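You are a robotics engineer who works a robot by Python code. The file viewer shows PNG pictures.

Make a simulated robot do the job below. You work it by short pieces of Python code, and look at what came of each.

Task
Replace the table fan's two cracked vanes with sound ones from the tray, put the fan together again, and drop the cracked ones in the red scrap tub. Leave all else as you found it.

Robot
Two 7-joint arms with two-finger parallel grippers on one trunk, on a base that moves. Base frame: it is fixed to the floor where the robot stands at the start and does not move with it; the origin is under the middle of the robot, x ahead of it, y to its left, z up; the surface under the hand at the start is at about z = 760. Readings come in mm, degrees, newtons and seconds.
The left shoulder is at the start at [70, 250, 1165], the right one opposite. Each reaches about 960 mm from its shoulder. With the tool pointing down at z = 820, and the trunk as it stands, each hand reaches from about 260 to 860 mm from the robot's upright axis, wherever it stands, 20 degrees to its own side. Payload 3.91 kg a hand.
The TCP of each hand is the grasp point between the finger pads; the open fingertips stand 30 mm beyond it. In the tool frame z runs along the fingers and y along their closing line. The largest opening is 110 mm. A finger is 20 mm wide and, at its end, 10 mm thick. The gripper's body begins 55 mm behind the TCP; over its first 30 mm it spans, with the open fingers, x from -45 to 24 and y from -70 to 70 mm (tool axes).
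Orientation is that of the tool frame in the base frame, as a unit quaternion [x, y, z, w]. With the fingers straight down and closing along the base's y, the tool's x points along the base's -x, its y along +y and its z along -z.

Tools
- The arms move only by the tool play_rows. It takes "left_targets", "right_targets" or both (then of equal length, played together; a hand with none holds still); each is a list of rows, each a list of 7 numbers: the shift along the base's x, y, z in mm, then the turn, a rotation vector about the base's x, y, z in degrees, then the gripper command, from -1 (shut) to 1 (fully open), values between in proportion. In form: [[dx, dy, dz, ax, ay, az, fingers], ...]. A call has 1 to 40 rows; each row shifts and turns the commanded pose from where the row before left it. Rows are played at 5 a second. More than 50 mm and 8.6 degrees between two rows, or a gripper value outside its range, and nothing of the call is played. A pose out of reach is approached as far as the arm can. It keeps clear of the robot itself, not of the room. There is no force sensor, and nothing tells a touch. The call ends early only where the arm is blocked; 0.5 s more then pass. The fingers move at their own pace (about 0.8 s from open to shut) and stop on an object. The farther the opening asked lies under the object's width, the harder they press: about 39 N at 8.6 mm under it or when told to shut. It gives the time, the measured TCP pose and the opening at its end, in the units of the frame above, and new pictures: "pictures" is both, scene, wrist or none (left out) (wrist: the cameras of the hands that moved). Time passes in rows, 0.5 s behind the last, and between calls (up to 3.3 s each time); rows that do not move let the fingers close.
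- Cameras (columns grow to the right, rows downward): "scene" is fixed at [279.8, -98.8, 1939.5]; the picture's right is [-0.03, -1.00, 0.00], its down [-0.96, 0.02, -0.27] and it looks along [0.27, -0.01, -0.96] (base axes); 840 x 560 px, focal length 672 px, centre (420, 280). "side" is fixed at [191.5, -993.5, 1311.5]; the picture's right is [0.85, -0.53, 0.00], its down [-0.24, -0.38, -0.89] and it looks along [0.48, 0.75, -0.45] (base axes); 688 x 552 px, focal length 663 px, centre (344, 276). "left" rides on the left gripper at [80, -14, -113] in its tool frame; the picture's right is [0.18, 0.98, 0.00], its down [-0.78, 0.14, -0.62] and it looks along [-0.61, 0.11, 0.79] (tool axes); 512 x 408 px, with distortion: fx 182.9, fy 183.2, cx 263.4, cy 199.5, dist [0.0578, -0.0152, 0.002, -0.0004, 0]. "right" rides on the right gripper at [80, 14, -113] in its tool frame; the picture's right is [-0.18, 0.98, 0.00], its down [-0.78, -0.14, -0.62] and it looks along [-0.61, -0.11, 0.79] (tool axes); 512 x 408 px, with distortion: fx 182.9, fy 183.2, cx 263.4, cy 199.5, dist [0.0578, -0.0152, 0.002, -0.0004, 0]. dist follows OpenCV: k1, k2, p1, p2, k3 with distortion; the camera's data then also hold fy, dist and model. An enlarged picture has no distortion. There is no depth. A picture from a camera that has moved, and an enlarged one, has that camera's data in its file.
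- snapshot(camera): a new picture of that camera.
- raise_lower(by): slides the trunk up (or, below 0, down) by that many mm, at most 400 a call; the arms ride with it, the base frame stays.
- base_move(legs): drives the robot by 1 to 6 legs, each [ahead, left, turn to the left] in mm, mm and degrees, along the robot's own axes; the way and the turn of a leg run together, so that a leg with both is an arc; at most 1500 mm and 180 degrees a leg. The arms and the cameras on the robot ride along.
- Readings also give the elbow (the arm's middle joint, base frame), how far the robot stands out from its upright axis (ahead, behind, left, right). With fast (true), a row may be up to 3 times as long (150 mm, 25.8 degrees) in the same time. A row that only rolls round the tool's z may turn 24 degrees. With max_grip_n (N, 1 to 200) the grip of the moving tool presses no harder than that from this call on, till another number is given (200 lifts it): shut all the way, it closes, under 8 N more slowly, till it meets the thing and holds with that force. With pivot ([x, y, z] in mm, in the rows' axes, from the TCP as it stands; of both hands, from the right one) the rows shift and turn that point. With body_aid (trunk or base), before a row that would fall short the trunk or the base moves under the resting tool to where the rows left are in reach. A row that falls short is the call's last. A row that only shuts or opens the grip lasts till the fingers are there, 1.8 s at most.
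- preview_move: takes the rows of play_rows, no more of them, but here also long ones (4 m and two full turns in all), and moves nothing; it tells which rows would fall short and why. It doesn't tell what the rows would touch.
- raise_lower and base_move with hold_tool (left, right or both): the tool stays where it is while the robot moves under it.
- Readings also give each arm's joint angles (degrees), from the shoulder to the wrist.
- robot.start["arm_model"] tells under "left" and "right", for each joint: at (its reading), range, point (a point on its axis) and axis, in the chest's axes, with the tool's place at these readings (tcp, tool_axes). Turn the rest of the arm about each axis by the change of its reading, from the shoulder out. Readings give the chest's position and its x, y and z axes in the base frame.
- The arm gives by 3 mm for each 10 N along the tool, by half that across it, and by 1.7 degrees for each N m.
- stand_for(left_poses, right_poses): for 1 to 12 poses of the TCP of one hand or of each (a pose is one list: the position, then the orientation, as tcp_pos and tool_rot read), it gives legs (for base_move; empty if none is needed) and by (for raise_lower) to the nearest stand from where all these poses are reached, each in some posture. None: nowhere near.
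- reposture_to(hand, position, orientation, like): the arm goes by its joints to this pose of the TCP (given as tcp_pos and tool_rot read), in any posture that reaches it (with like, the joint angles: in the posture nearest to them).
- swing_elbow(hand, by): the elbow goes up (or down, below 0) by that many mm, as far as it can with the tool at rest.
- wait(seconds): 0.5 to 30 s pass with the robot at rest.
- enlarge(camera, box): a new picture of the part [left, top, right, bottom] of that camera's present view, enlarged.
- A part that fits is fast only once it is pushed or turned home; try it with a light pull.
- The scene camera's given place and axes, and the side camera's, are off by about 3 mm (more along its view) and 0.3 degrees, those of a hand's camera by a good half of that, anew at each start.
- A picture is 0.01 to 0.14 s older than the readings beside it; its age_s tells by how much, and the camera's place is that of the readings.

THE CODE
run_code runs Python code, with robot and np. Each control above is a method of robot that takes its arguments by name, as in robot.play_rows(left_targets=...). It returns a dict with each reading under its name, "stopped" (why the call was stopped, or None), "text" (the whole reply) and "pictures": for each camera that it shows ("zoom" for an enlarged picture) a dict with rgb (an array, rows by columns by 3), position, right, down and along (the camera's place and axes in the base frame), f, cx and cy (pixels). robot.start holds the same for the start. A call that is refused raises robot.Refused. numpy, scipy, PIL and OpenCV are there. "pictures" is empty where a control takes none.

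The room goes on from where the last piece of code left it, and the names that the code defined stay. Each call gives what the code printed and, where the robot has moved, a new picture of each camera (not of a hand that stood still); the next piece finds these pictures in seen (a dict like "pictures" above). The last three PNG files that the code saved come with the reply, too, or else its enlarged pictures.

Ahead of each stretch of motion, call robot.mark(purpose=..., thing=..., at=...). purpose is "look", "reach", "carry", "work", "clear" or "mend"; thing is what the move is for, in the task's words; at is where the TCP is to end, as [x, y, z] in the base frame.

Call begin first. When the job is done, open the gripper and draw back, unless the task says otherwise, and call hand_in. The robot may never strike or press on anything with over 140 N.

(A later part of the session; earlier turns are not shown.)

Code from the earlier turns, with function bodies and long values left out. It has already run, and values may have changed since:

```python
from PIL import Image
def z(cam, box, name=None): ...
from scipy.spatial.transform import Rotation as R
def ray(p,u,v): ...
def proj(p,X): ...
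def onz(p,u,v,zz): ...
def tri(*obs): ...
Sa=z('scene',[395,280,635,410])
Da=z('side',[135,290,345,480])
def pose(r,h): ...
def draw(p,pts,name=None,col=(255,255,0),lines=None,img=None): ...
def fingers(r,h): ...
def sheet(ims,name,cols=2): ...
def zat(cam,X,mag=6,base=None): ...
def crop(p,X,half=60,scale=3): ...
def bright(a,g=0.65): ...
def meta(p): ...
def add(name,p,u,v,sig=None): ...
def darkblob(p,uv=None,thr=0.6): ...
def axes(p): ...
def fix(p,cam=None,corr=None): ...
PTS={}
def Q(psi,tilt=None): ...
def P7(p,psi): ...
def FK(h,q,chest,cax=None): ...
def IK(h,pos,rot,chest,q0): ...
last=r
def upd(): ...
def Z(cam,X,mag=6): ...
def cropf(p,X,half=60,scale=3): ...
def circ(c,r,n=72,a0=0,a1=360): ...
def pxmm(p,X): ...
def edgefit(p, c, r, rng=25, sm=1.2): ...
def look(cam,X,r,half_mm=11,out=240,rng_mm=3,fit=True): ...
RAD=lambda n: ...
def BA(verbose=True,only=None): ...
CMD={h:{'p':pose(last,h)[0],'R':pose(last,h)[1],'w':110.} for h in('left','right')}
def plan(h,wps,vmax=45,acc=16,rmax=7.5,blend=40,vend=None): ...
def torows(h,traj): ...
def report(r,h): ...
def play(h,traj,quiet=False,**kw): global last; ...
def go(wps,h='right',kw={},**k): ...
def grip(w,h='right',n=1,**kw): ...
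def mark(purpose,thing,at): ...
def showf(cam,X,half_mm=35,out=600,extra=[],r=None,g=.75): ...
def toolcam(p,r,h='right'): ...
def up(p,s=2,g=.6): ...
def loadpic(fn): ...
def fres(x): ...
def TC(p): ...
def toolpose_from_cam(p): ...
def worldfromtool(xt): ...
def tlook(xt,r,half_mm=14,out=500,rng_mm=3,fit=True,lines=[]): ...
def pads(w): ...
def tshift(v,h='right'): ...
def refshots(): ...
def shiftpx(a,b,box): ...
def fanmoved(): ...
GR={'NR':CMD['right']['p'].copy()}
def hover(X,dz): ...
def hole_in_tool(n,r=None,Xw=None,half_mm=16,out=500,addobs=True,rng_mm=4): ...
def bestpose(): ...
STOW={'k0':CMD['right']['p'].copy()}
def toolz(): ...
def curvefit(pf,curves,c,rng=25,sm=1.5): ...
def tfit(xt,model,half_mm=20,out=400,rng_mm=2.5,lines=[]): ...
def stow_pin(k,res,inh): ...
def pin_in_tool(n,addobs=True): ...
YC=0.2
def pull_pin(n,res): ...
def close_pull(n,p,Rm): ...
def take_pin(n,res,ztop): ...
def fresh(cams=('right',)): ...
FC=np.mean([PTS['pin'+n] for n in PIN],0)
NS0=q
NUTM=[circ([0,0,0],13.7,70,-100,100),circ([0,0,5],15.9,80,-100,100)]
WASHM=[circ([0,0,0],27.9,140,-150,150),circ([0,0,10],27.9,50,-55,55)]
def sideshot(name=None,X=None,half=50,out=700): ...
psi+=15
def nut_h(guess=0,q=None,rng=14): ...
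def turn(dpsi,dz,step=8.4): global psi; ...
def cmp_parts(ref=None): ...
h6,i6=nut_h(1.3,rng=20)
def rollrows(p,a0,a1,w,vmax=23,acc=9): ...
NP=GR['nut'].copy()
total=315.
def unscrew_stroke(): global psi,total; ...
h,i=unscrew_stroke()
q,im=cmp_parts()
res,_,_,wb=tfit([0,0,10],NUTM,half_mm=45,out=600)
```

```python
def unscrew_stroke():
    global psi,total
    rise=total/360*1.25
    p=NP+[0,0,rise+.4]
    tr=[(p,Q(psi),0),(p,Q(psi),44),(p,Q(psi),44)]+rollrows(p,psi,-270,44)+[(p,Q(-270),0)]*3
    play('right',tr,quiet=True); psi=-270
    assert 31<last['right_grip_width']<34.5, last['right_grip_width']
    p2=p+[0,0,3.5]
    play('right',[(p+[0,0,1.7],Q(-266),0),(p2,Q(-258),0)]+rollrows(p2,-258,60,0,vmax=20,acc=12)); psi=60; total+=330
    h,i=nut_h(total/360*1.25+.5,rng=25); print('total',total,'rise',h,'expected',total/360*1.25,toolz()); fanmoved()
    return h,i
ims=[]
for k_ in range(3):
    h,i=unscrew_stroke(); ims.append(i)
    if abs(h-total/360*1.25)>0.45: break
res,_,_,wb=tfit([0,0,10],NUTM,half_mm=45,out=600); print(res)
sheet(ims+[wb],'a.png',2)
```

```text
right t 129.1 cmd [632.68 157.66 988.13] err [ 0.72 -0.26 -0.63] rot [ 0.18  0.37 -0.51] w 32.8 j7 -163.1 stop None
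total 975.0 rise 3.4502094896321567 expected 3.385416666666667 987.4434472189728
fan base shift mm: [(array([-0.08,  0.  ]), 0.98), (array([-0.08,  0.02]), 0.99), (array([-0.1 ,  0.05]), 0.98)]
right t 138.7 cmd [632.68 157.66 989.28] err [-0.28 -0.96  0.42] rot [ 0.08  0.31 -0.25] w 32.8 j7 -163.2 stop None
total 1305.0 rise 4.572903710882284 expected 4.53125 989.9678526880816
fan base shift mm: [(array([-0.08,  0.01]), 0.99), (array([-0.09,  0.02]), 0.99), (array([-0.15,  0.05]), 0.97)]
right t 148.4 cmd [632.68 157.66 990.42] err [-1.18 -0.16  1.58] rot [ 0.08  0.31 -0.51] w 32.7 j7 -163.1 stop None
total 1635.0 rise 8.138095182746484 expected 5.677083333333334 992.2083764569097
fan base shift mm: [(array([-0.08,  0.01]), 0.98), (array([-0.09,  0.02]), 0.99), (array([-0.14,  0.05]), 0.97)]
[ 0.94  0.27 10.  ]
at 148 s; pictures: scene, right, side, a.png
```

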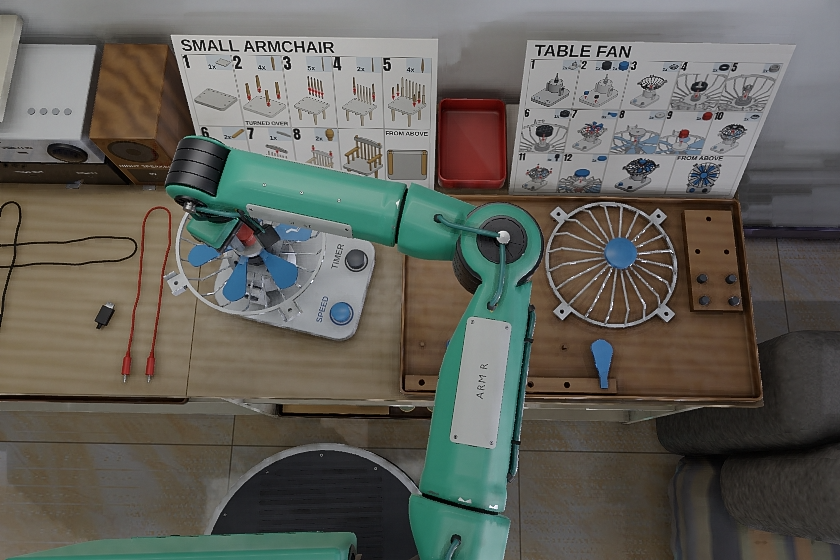

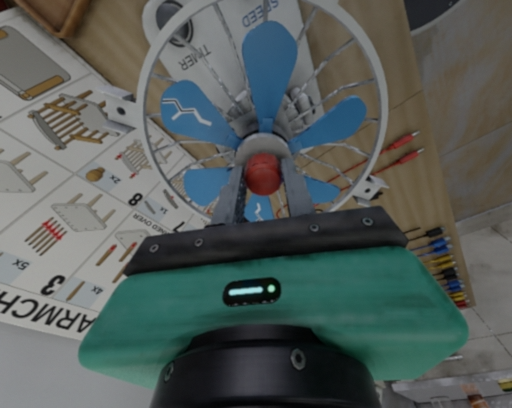

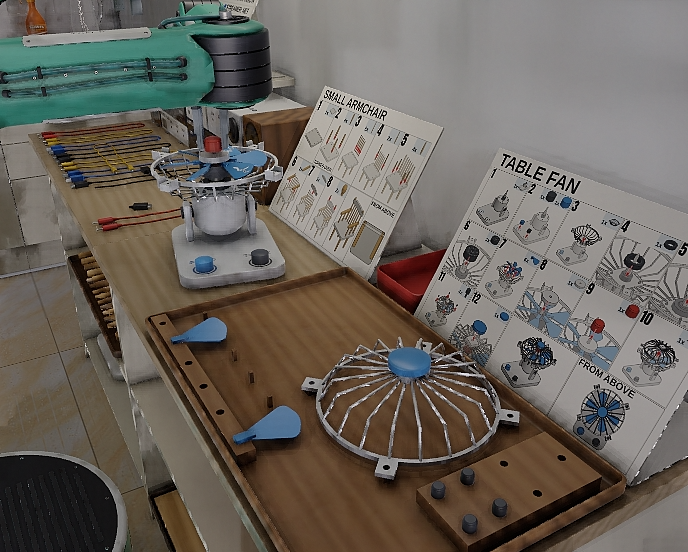

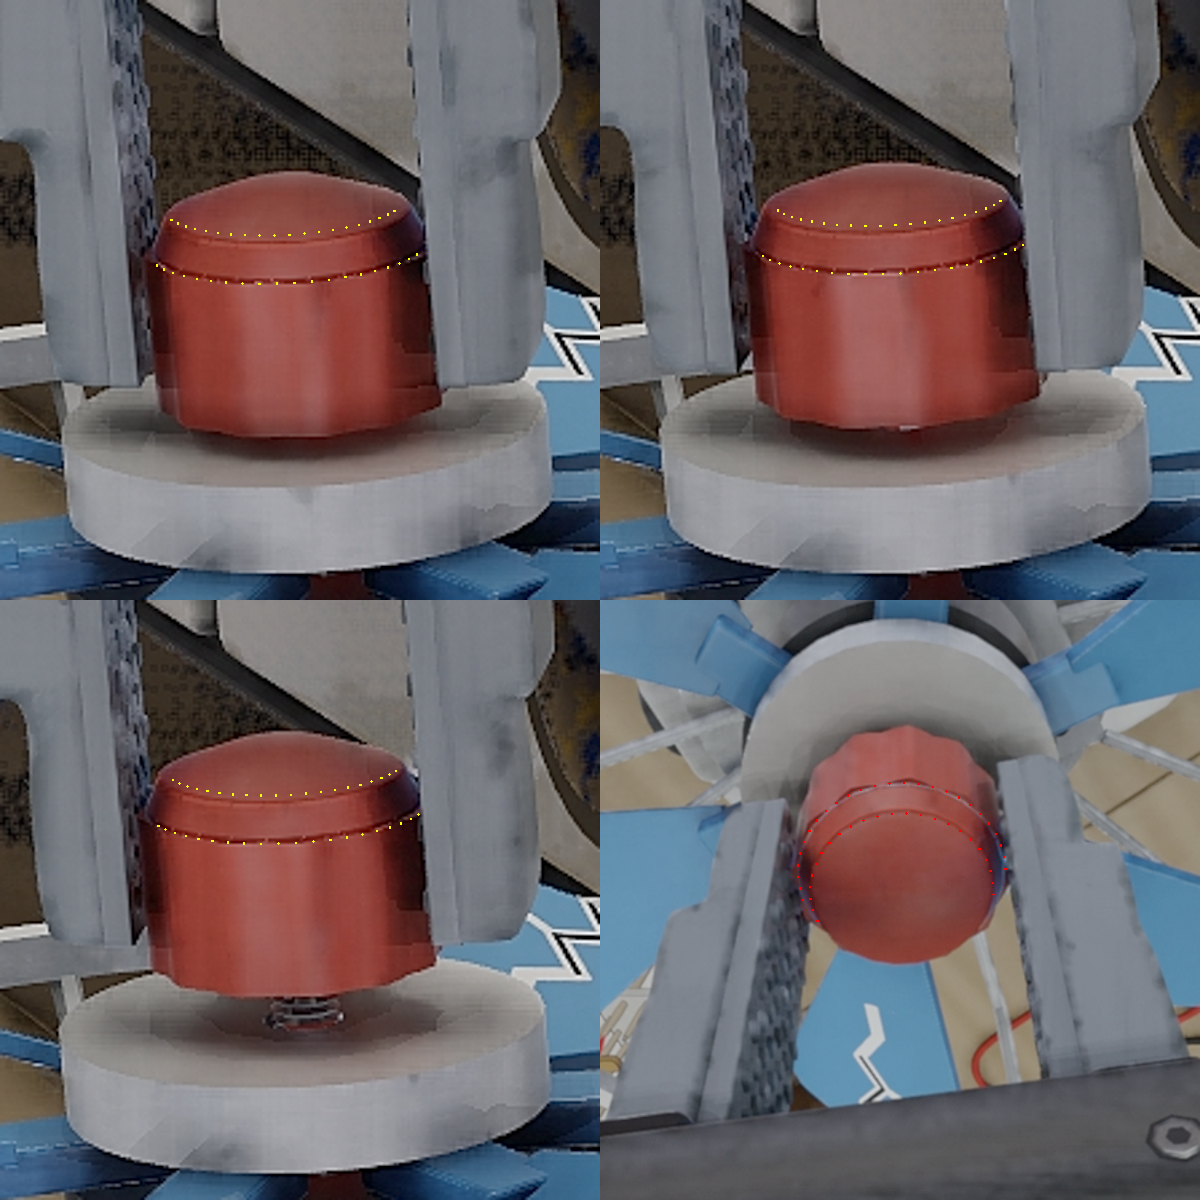

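```python
Da['cam']='side'; Sa['cam']='scene'
X=np.array([539.7,-358.3,772]); q=cropf(Da,X-[0,0,4],40,8); q['rgb']=bright(q['rgb'],.6)
a=np.radians(-2.4); ex=np.array([np.cos(a),np.sin(a),0]); ey=np.array([-np.sin(a),np.cos(a),0])
sq=lambda c,h,k=None:np.array([c+h*sx*ex+(k or h)*sy*ey for sx,sy in[(1,1),(1,-1),(-1,-1),(-1,1),(1,1)]])
i1=draw(fix(q),None,lines=[sq(X,8),sq(X-[0,0,8],8)[1:4]])
q5,i2=showf('side',[445,-416,787],half_mm=60,out=640,r=False)
sheet([i1,i2],'a.png')
q1,i3=showf('scene',[450,-168,787],half_mm=60,out=700,r=False); q2,i4=showf('side',[450,-168,787],half_mm=60,out=700,r=False)
sheet([i3,i4],'b.png')
```

```text
at 148 s; pictures: a.png, b.png
```

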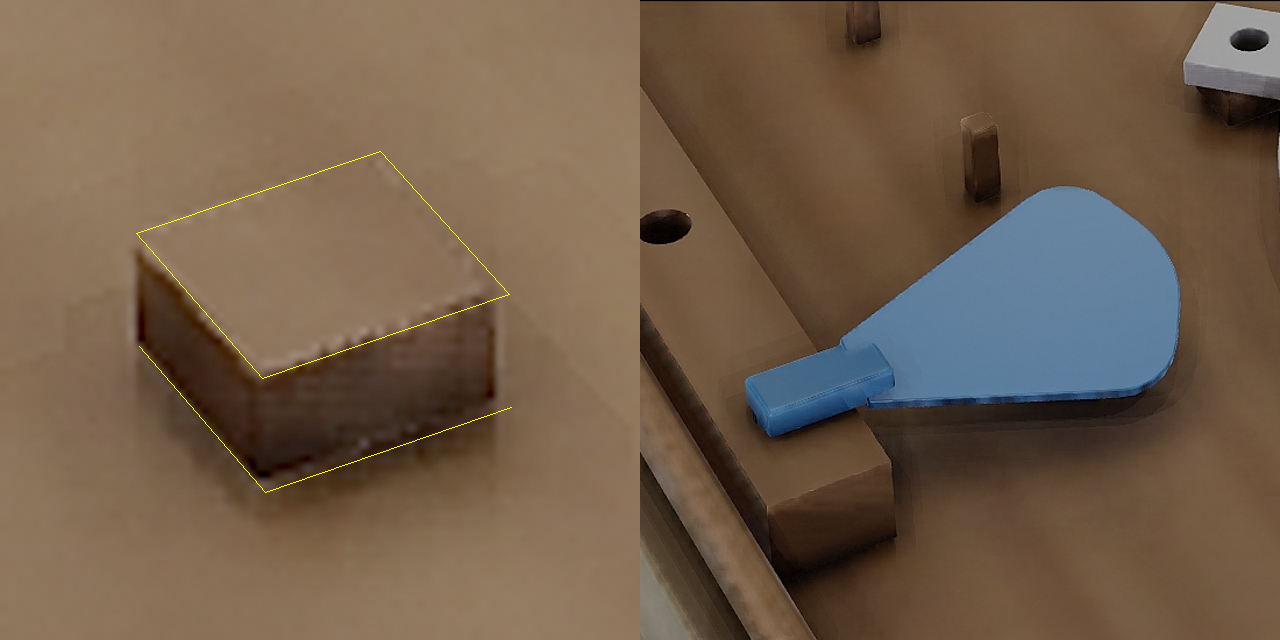

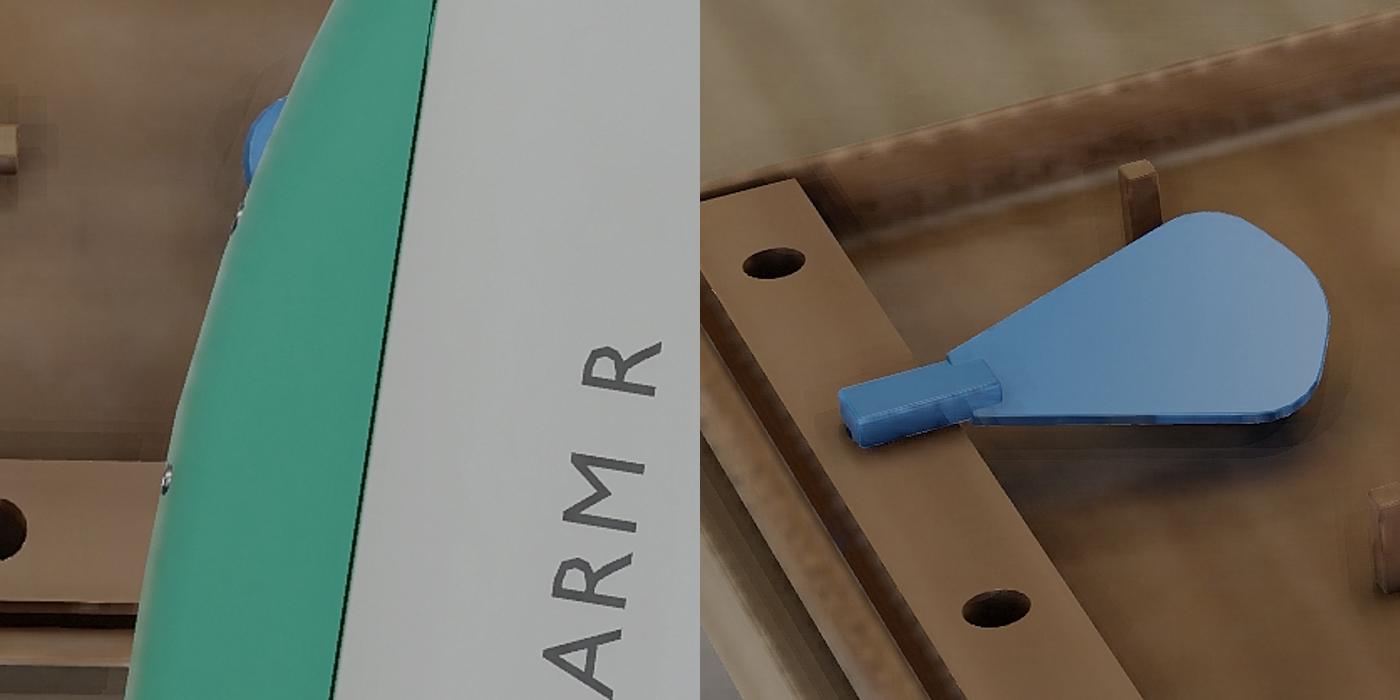

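```python
FLOOR=765.0
NUT_SPOT=np.array([585,-150,FLOOR])
nz=toolz()-(973+8.1); print('rim in tool',nz)
pN=NUT_SPOT+[0,0,23+nz]-np.array([-1,0,1.6])
mark('carry','red nut to the tray',NUT_SPOT+[0,0,34])
p0=CMD['right']['p'].copy()
go([(p0+[0,0,6],),(p0+[0,0,45],),([600,-40,1030],Q(25)),(pN+[0,0,70],Q(0)),(pN+[0,0,0.3],)],blend=40,acc=10,vmax=40,vend=6)
print(toolz()-FLOOR-23)
res,_,_,wb=tfit([0,0,11],NUTM,half_mm=45,out=600); print(res)
q,im=showf('side',NUT_SPOT+[0,0,15],half_mm=40,out=600,r=False); sheet([wb,im],'a.png')
```

```text
rim in tool 11.108376456909696
right t 153.0 cmd [ 586.   -150.    797.81] err [-0.2  -0.2   2.49] rot [ 0.23  0.   -0.57] w 32.7 j7 -123.9 stop None
12.620931431990357
[ 0.47  0.1  11.  ]
at 153 s; pictures: scene, right, side, a.png
```

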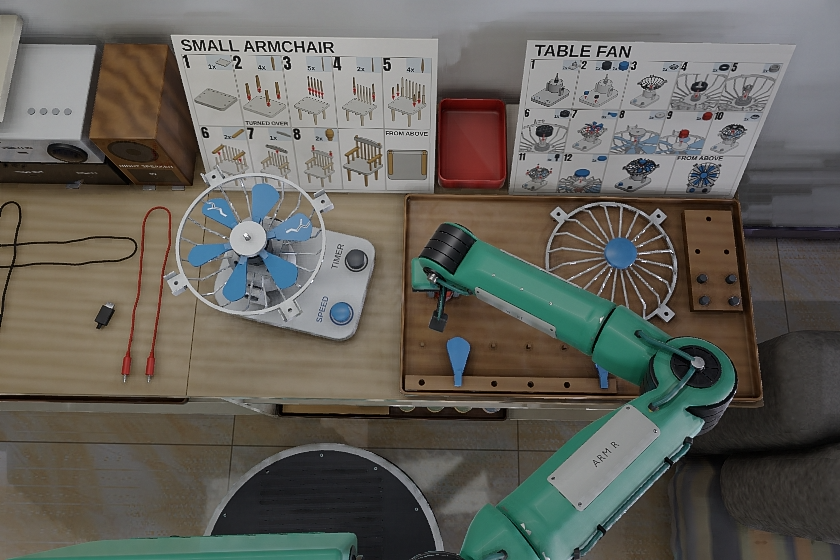

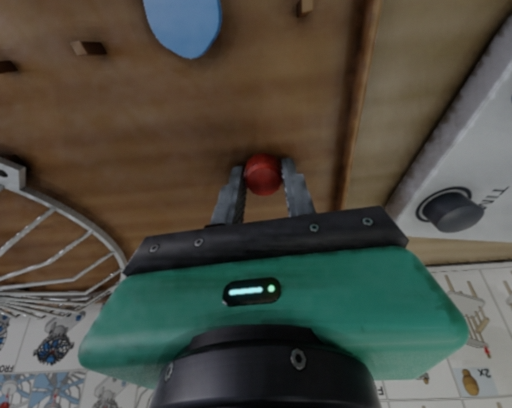

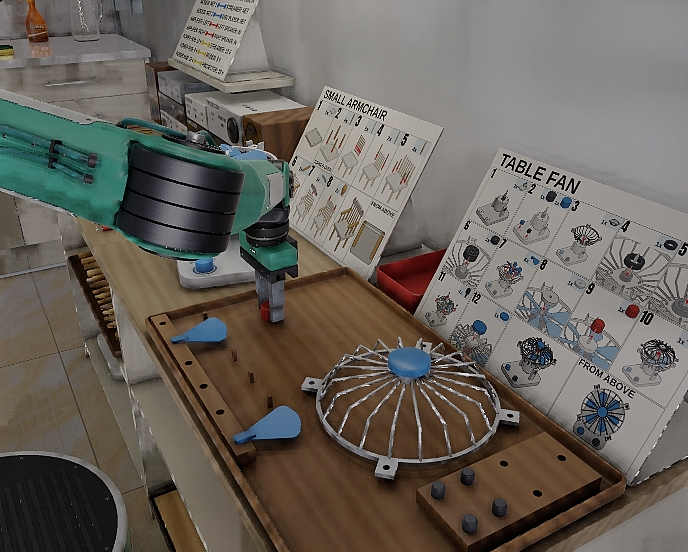

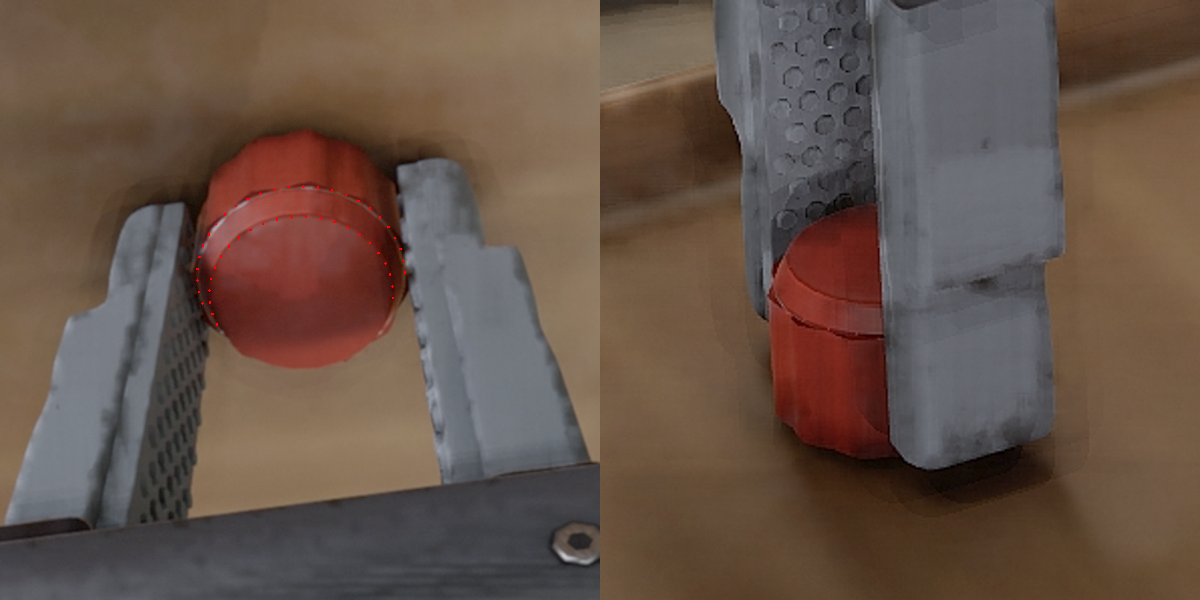

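```python
q1,i3=showf('scene',[455,-170,787],half_mm=55,out=900,r=False); VS1=q1
q2,i4=showf('scene',[FC[0],FC[1],945],half_mm=55,out=900,r=False)
sheet([i3,i4],'a.png')
p=CMD['right']['p']-[0,0,1.3]; Rm=CMD['right']['R']
play('right',[(p,Rm,0),(p,Rm,0)]); print(toolz()-FLOOR-23)
STOW['nut']=(p.copy(),Rm)
mark('clear','red nut on the tray',p+[0,0,50]); grip(48,n=2,quiet=True)
PTS['washer']=np.array([FC[0],FC[1],950.7])
H=PTS['washer']+[0,0,52]-np.array([-0.8,0.3,1.2])
mark('reach','clamp disc of the fan',PTS['washer']+[0,0,23])
go([(p+[0,0,80],None,55),([600,-50,1030],Q(-5),70),(H+[0,0,30],Q(-17),72),(H,)],blend=60)
dz=toolz()-950.7
res,q,uv,im2=tfit([0,0,dz],WASHM,half_mm=45,out=600,rng_mm=3); print(dz,res)
q,im=showf('side',PTS['nut']-[0,0,18],half_mm=50,out=900,r=False,extra=[circ([FC[0],FC[1],962],4)]); sheet([im2,im],'b.png')
```

```text
right t 153.5 cmd [ 586.   -150.    796.51] err [-0.8   0.8   3.09] rot [ 0.23  0.   -0.57] w 32.7 j7 -123.8 stop None
11.242612458271651
right t 158.3 cmd [ 631.99  157.48 1001.5 ] err [ 0.31 -0.08  0.8 ] rot [ 0.24  0.08 -0.49] w 71.8 j7 -85.9 stop None
51.68728142710381 [-0.54 -0.05 51.69]
at 158 s; pictures: scene, right, side, a.png, b.png
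```

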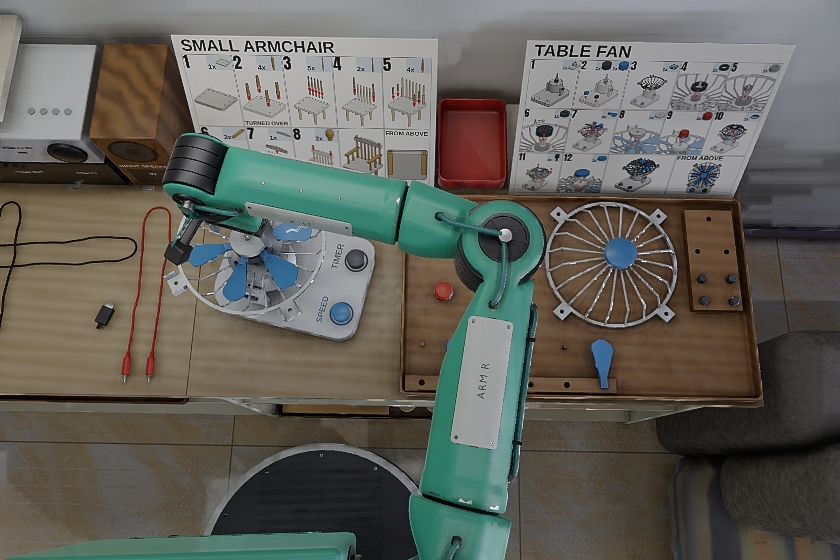

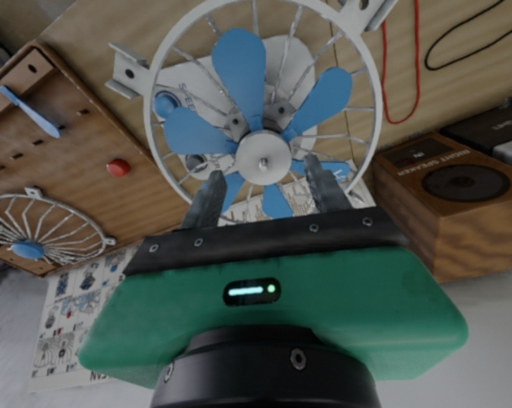

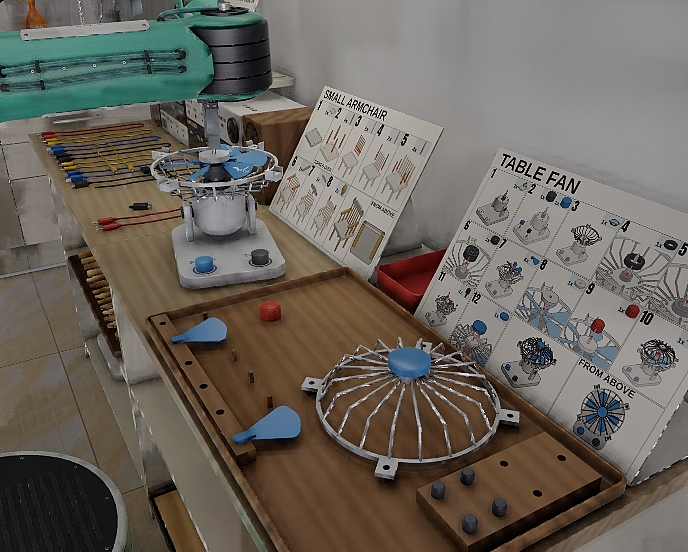

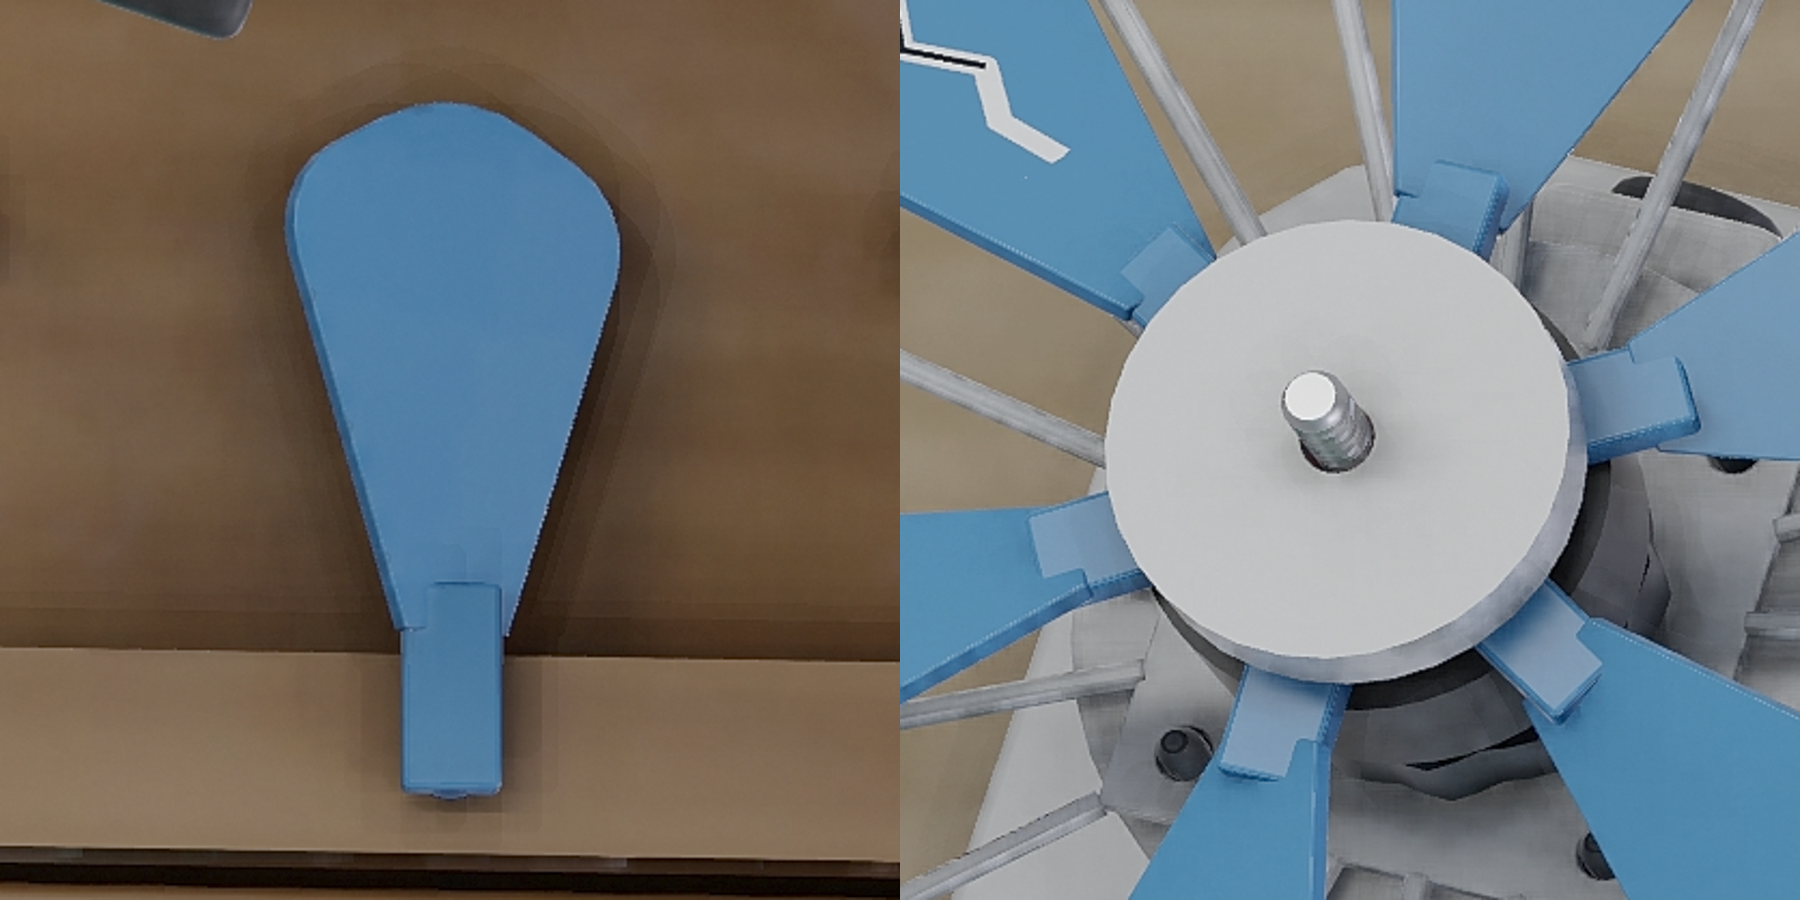

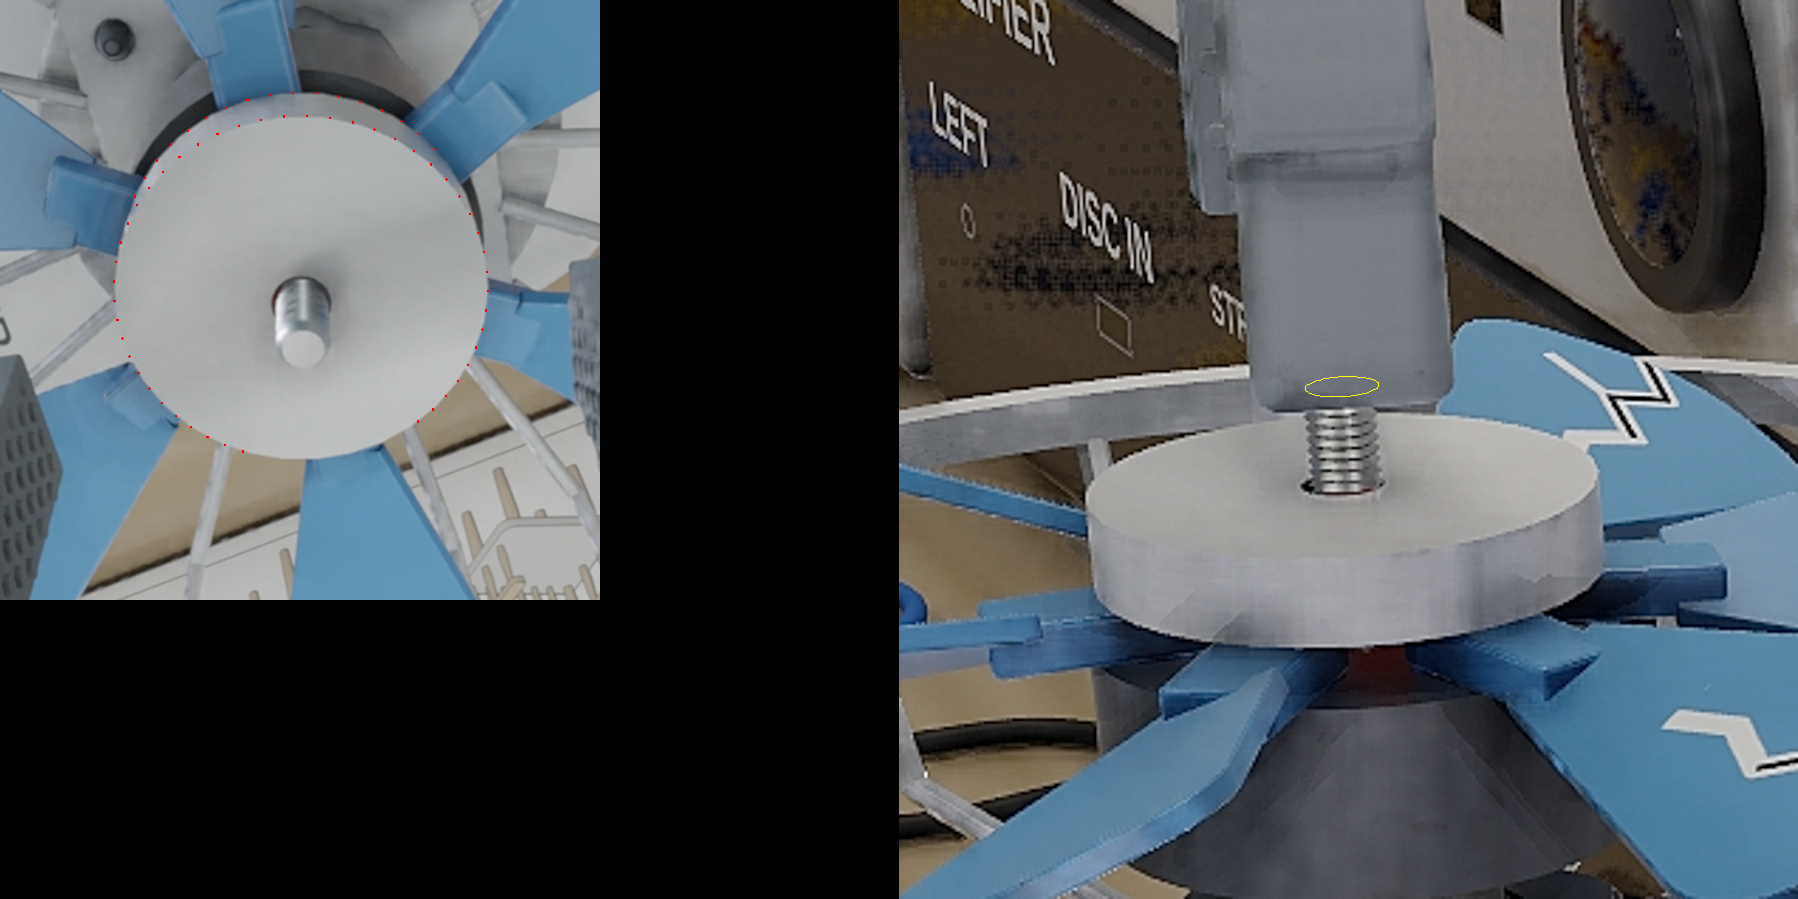

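```python
go([(tshift([res[0],res[1]-YC,dz-22.3]),None,66)],acc=8)
d2=toolz()-950.7
res,q,uv,im0=tfit([0,0,22.3],WASHM,half_mm=45,out=500,rng_mm=3); print(d2,res)
assert abs(d2-22.3)<1.8 and np.hypot(*res[:2])<2
p=tshift([res[0]*.8,res[1]-YC,np.clip((d2-22.3)*.6,0,1)]); Rm=CMD['right']['R']
mark('work','lift the clamp disc off the shaft',p+[0,0,40])
play('right',[(p,Rm,60),(p,Rm,0),(p,Rm,0),(p,Rm,0)]); GR['washer']=(p.copy(),Rm); d3=toolz()-950.7
play('right',[(p+[0,0,d],Rm,0) for d in(1.5,4,8,13,19,26,33,38)]); fanmoved()
res,q,uv,im1=tfit([0,0,22.3],WASHM,half_mm=45,out=500,rng_mm=3); print(d3,res)
q,im=showf('side',PTS['nut']-[0,0,18],half_mm=60,out=900,r=False,extra=[circ([FC[0],FC[1],966],3)]); sheet([im0,im1],'a.png'); im.save('b.png'); HS=q
```

```text
right t 159.7 cmd [632.43 157.09 972.11] err [-0.73 -0.59  2.09] rot [ 0.15  0.21 -0.49] w 66.0 j7 -85.9 stop None
23.635608874707486 [-0.04  0.34 22.3 ]
right t 161.2 cmd [632.5  157.21 971.31] err [-0.2   0.09  1.49] rot [-0.08  0.24 -0.61] w 54.3 j7 -85.9 stop None
right t 163.2 cmd [ 632.5   157.21 1009.31] err [-1.3   0.59  1.59] rot [-0.08  0.24 -0.61] w 54.3 j7 -85.9 stop None
fan base shift mm: [(array([-0.08,  0.01]), 0.99), (array([-0.09,  0.02]), 0.99), (array([-0.14,  0.05]), 0.97)]
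21.96231143014097 [-0.47 -0.07 22.3 ]
at 163 s; pictures: scene, right, side, a.png, b.png
```

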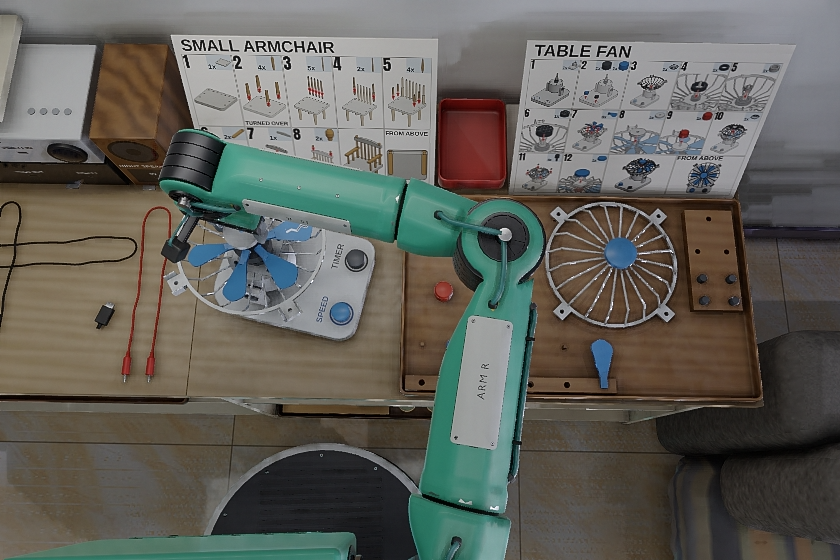

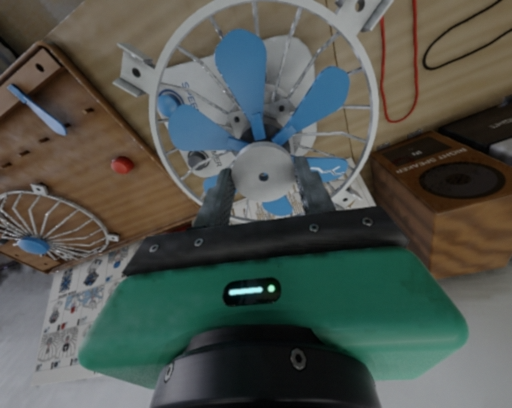

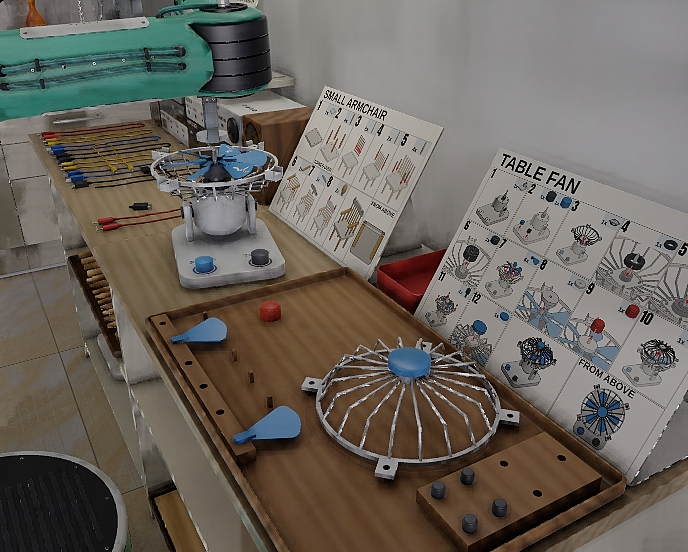

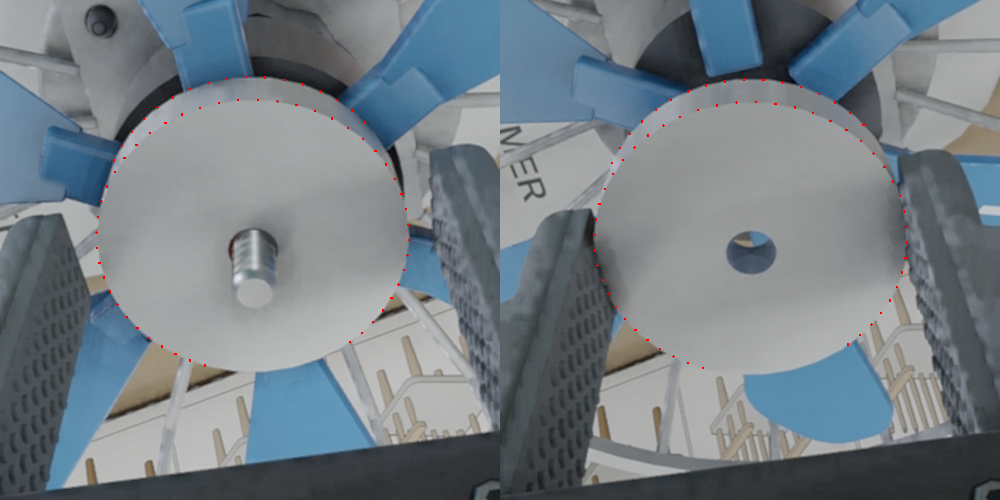

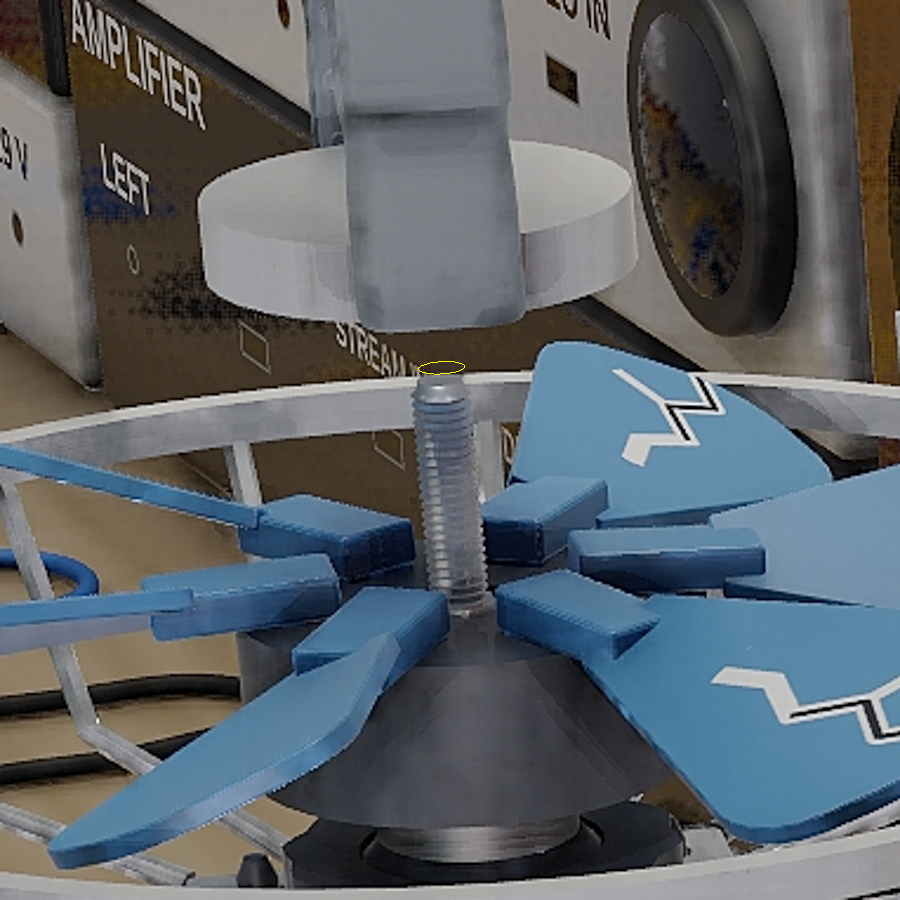

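```python
W_SPOT=np.array([590,-245,FLOOR]); wz=22.2
pW=W_SPOT+[0,0,10+wz]-np.array([-0.6,0.3,2.2])
mark('carry','clamp disc to the tray',W_SPOT+[0,0,32])
go([([620,-30,1020],Q(-25)),(pW+[0,0,80],Q(-60)),(pW,)],blend=50,acc=12,vmax=42,vend=6)
print(toolz()-FLOOR-10)
res,_,_,wb=tfit([0,0,22.3],WASHM,half_mm=45,out=600); print(res)
q,im=showf('side',W_SPOT+[0,0,15],half_mm=45,out=600,r=False); sheet([wb,im],'a.png')
HSc,i4=showf('scene',[FC[0],FC[1],940],half_mm=50,out=1000,r=False); i4.save('b.png')
OS2=z('scene',[175,170,325,310]); OS2['cam']='scene'
```

```text
right t 167.9 cmd [ 590.6 -245.3  795. ] err [ 0.3  0.6 -0.1] rot [ 0.1  -0.06 -0.67] w 54.3 j7 -76.8 stop None
20.82571486656252
[-0.6  -0.09 22.3 ]
at 168 s; pictures: scene, right, side, a.png, b.png
```

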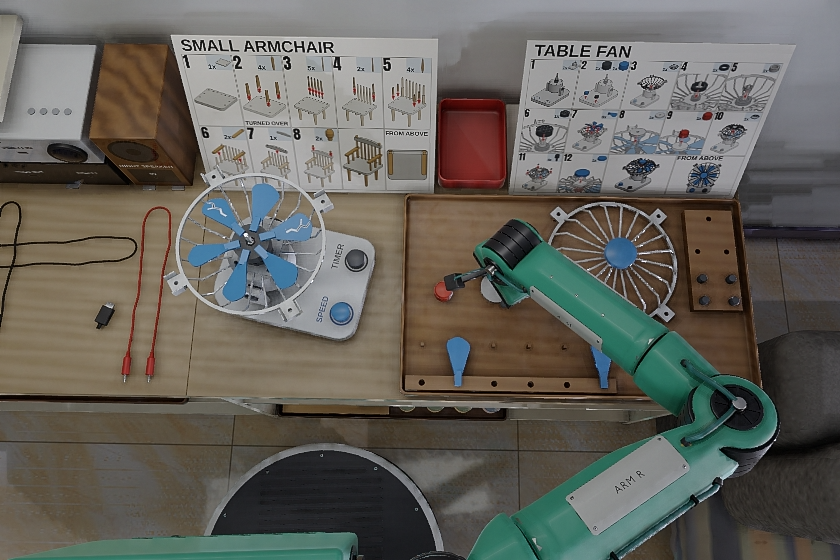

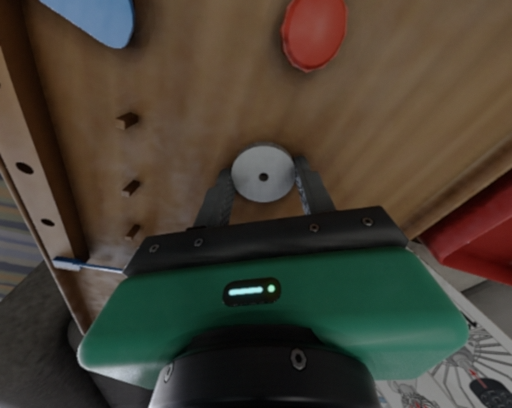

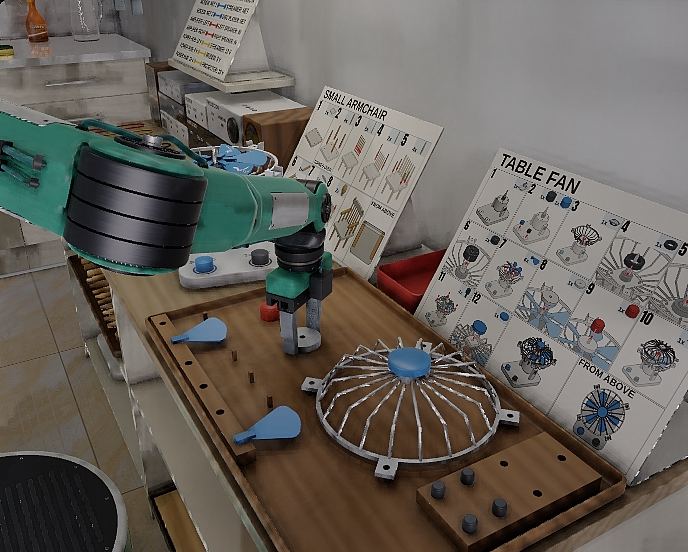

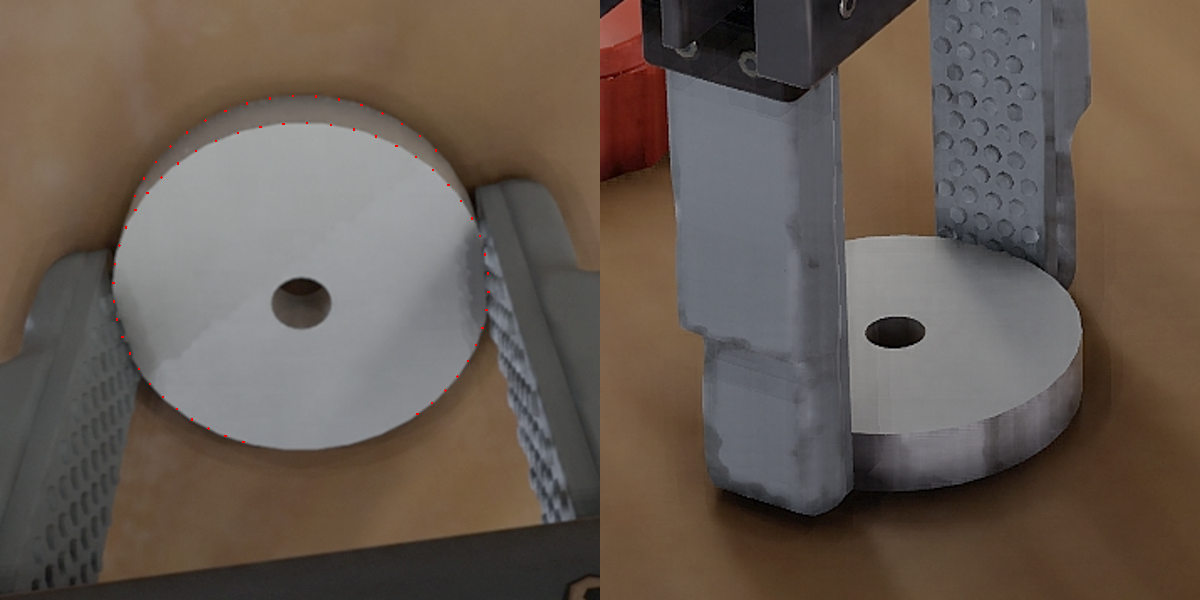

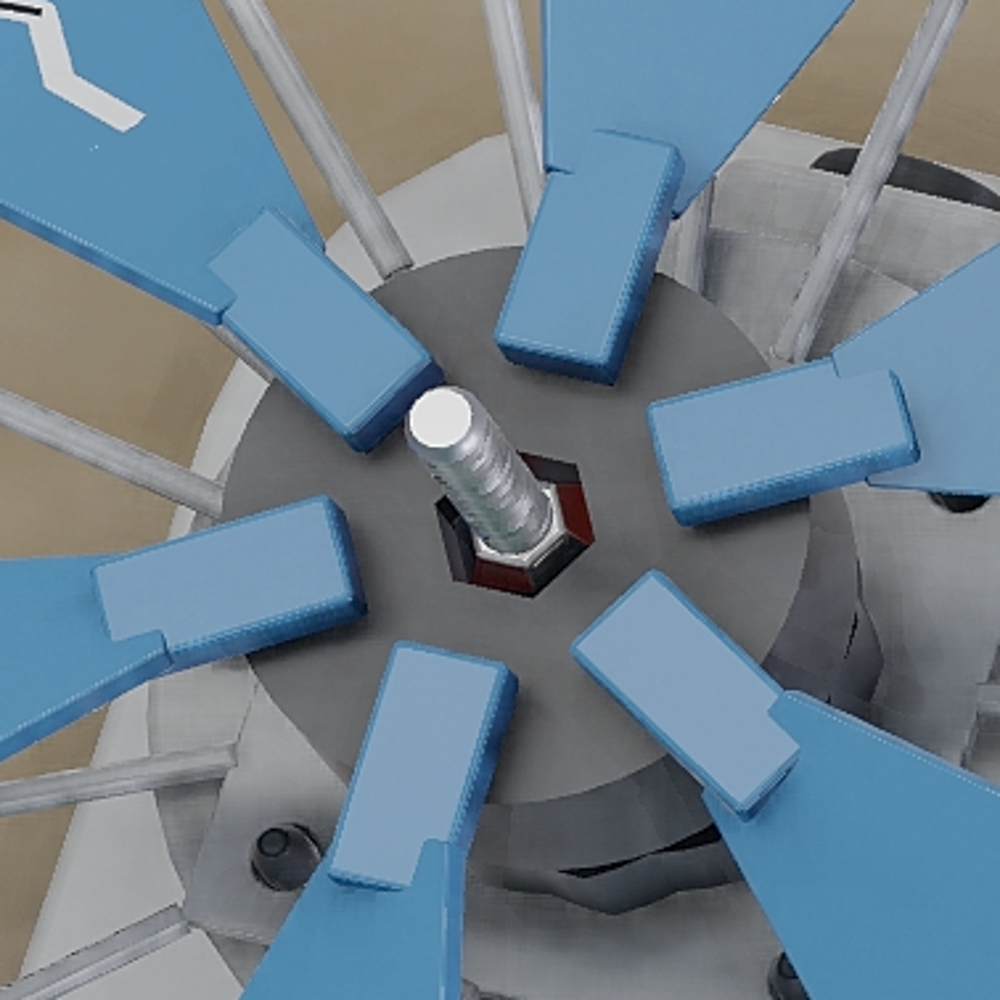

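```python
Hf=fix(HSc)
# top-face corners of the roots: inner pair, outer pair
roots={'far':[(498,341),(609,364),(597,129),(678,148)],'A':[(648,404),(673,504),(893,370),(913,444)],'B':[(345,436),(430,352),(207,268),(268,207)],
       'left':[(326,495),(352,600),(92,571),(112,641)],'near':[(398,642),(507,663),(329,873),(406,886)],'nr':[(571,648),(655,569),(742,810),(798,748)]}
for n,c in roots.items():
    a,b=[onz(Hf,*uv,940.3) for uv in c[:2]]; m=(a+b)/2; d=m-FC
    print(n,m,'w %.1f'%np.linalg.norm(a-b),'r %.1f'%np.hypot(*d[:2]),'az %.1f'%np.degrees(np.arctan2(d[1],d[0])))
print('shaft top',onz(Hf,440,417,965), 'mean inner',np.mean([onz(Hf,*uv,940.3) for c in roots.values() for uv in c[:2]],0))
TH=35.
def er_(a): a=np.radians(a); return np.array([np.cos(a),np.sin(a),0])
def VR(alpha,th=TH): return R.from_rotvec(np.radians(th)*er_(alpha+90))*Q(alpha)
def vane_tcp(o,alpha,xc=14.8,zc=1.0,th=TH):
    return np.array(o)+xc*er_(alpha)+[0,0,zc]-VR(alpha,th).apply([-10,0,30])
HUB=np.array([FC[0],FC[1],934.0])
ch=np.array(last['chest position']); q0=np.array(last['right_joint angles'])
for nm,o,al in[('A',HUB+14*er_(-77),-77),('B',HUB+14*er_(43),43),('r1',[415,-168.5,782.3],-2.4),('r5',[404.5,-416,782.3],-2.4),('r2',[412,-231,782.3],-2.4),('tub',[820,-210,830],-2.4)]:
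    for dz in(0,50):
        q,e=IK('right',vane_tcp(o,al)+[0,0,dz],VR(al),ch,q0); print(nm,dz,q.round(0),round(e,1),FK('right',q,ch)[2][3].round(0))
print(robot.stand_for(right_poses=[[*map(float,vane_tcp(HUB+14*er_(43),43)+[0,0,d]),*map(float,VR(43).as_quat())] for d in(0,50)])['text'])
```

```text
far [646.47 153.15 940.3 ] w 11.5 r 16.0 az -16.9
A [635.5  142.08 940.3 ] w 11.0 r 16.3 az -74.6
B [642.51 169.47 940.3 ] w 11.8 r 16.3 az 45.9
left [626.49 173.55 940.3 ] w 11.5 r 16.4 az 106.6
near [615.24 161.82 940.3 ] w 11.1 r 16.5 az 165.8
nr [619.43 146.15 940.3 ] w 11.3 r 16.5 az -135.3
shaft top [631.01 157.63 965.  ] mean inner [630.94 157.7  940.3 ]
A 0 [ 80.  31. -83.  95. -74.  66. -45.] 0.0 [ 478. -305. 1106.]
A 50 [ 84.  31. -82.  95. -71.  69. -43.] 0.0 [ 481. -305. 1134.]
B 0 [  92.   -8. -103.   50.  -71.  115. -165.] 0.0 [ 523.  -39. 1175.]
B 50 [  99.   -9. -109.   50.  -61.  115. -166.] 0.0 [ 518.  -35. 1223.]
r1 0 [  73.   60. -100.  112.  -79.   91. -127.] 0.0 [ 338. -451. 1097.]
r1 50 [  78.   62.  -99.  115.  -74.   95. -124.] 0.0 [ 332. -458. 1118.]
r5 0 [  74.   80. -101.   96.  -85.   97. -162.] 0.0 [ 216. -505. 1135.]
r5 50 [  78.   82.  -99.   99.  -83.  103. -160.] 0.0 [ 200. -509. 1146.]
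r2 0 [  74.   67. -101.  110.  -80.   93. -135.] 0.0 [ 298. -475. 1110.]
r2 50 [  79.   69. -100.  114.  -76.   97. -133.] 0.0 [ 289. -481. 1129.]
tub 0 [  80.   15.  -89.   16.  -90.  105. -172.] 56.9 [ 517. -196. 1100.]
tub 50 [  84.   15.  -88.   17.  -90.  110. -172.] 52.1 [ 520. -198. 1123.]
legs: [[0.0, 75.0, 0.0], [0.0, 0.0, 15.0]]
by: 0.0
at 168 s; pictures: scene, side
```

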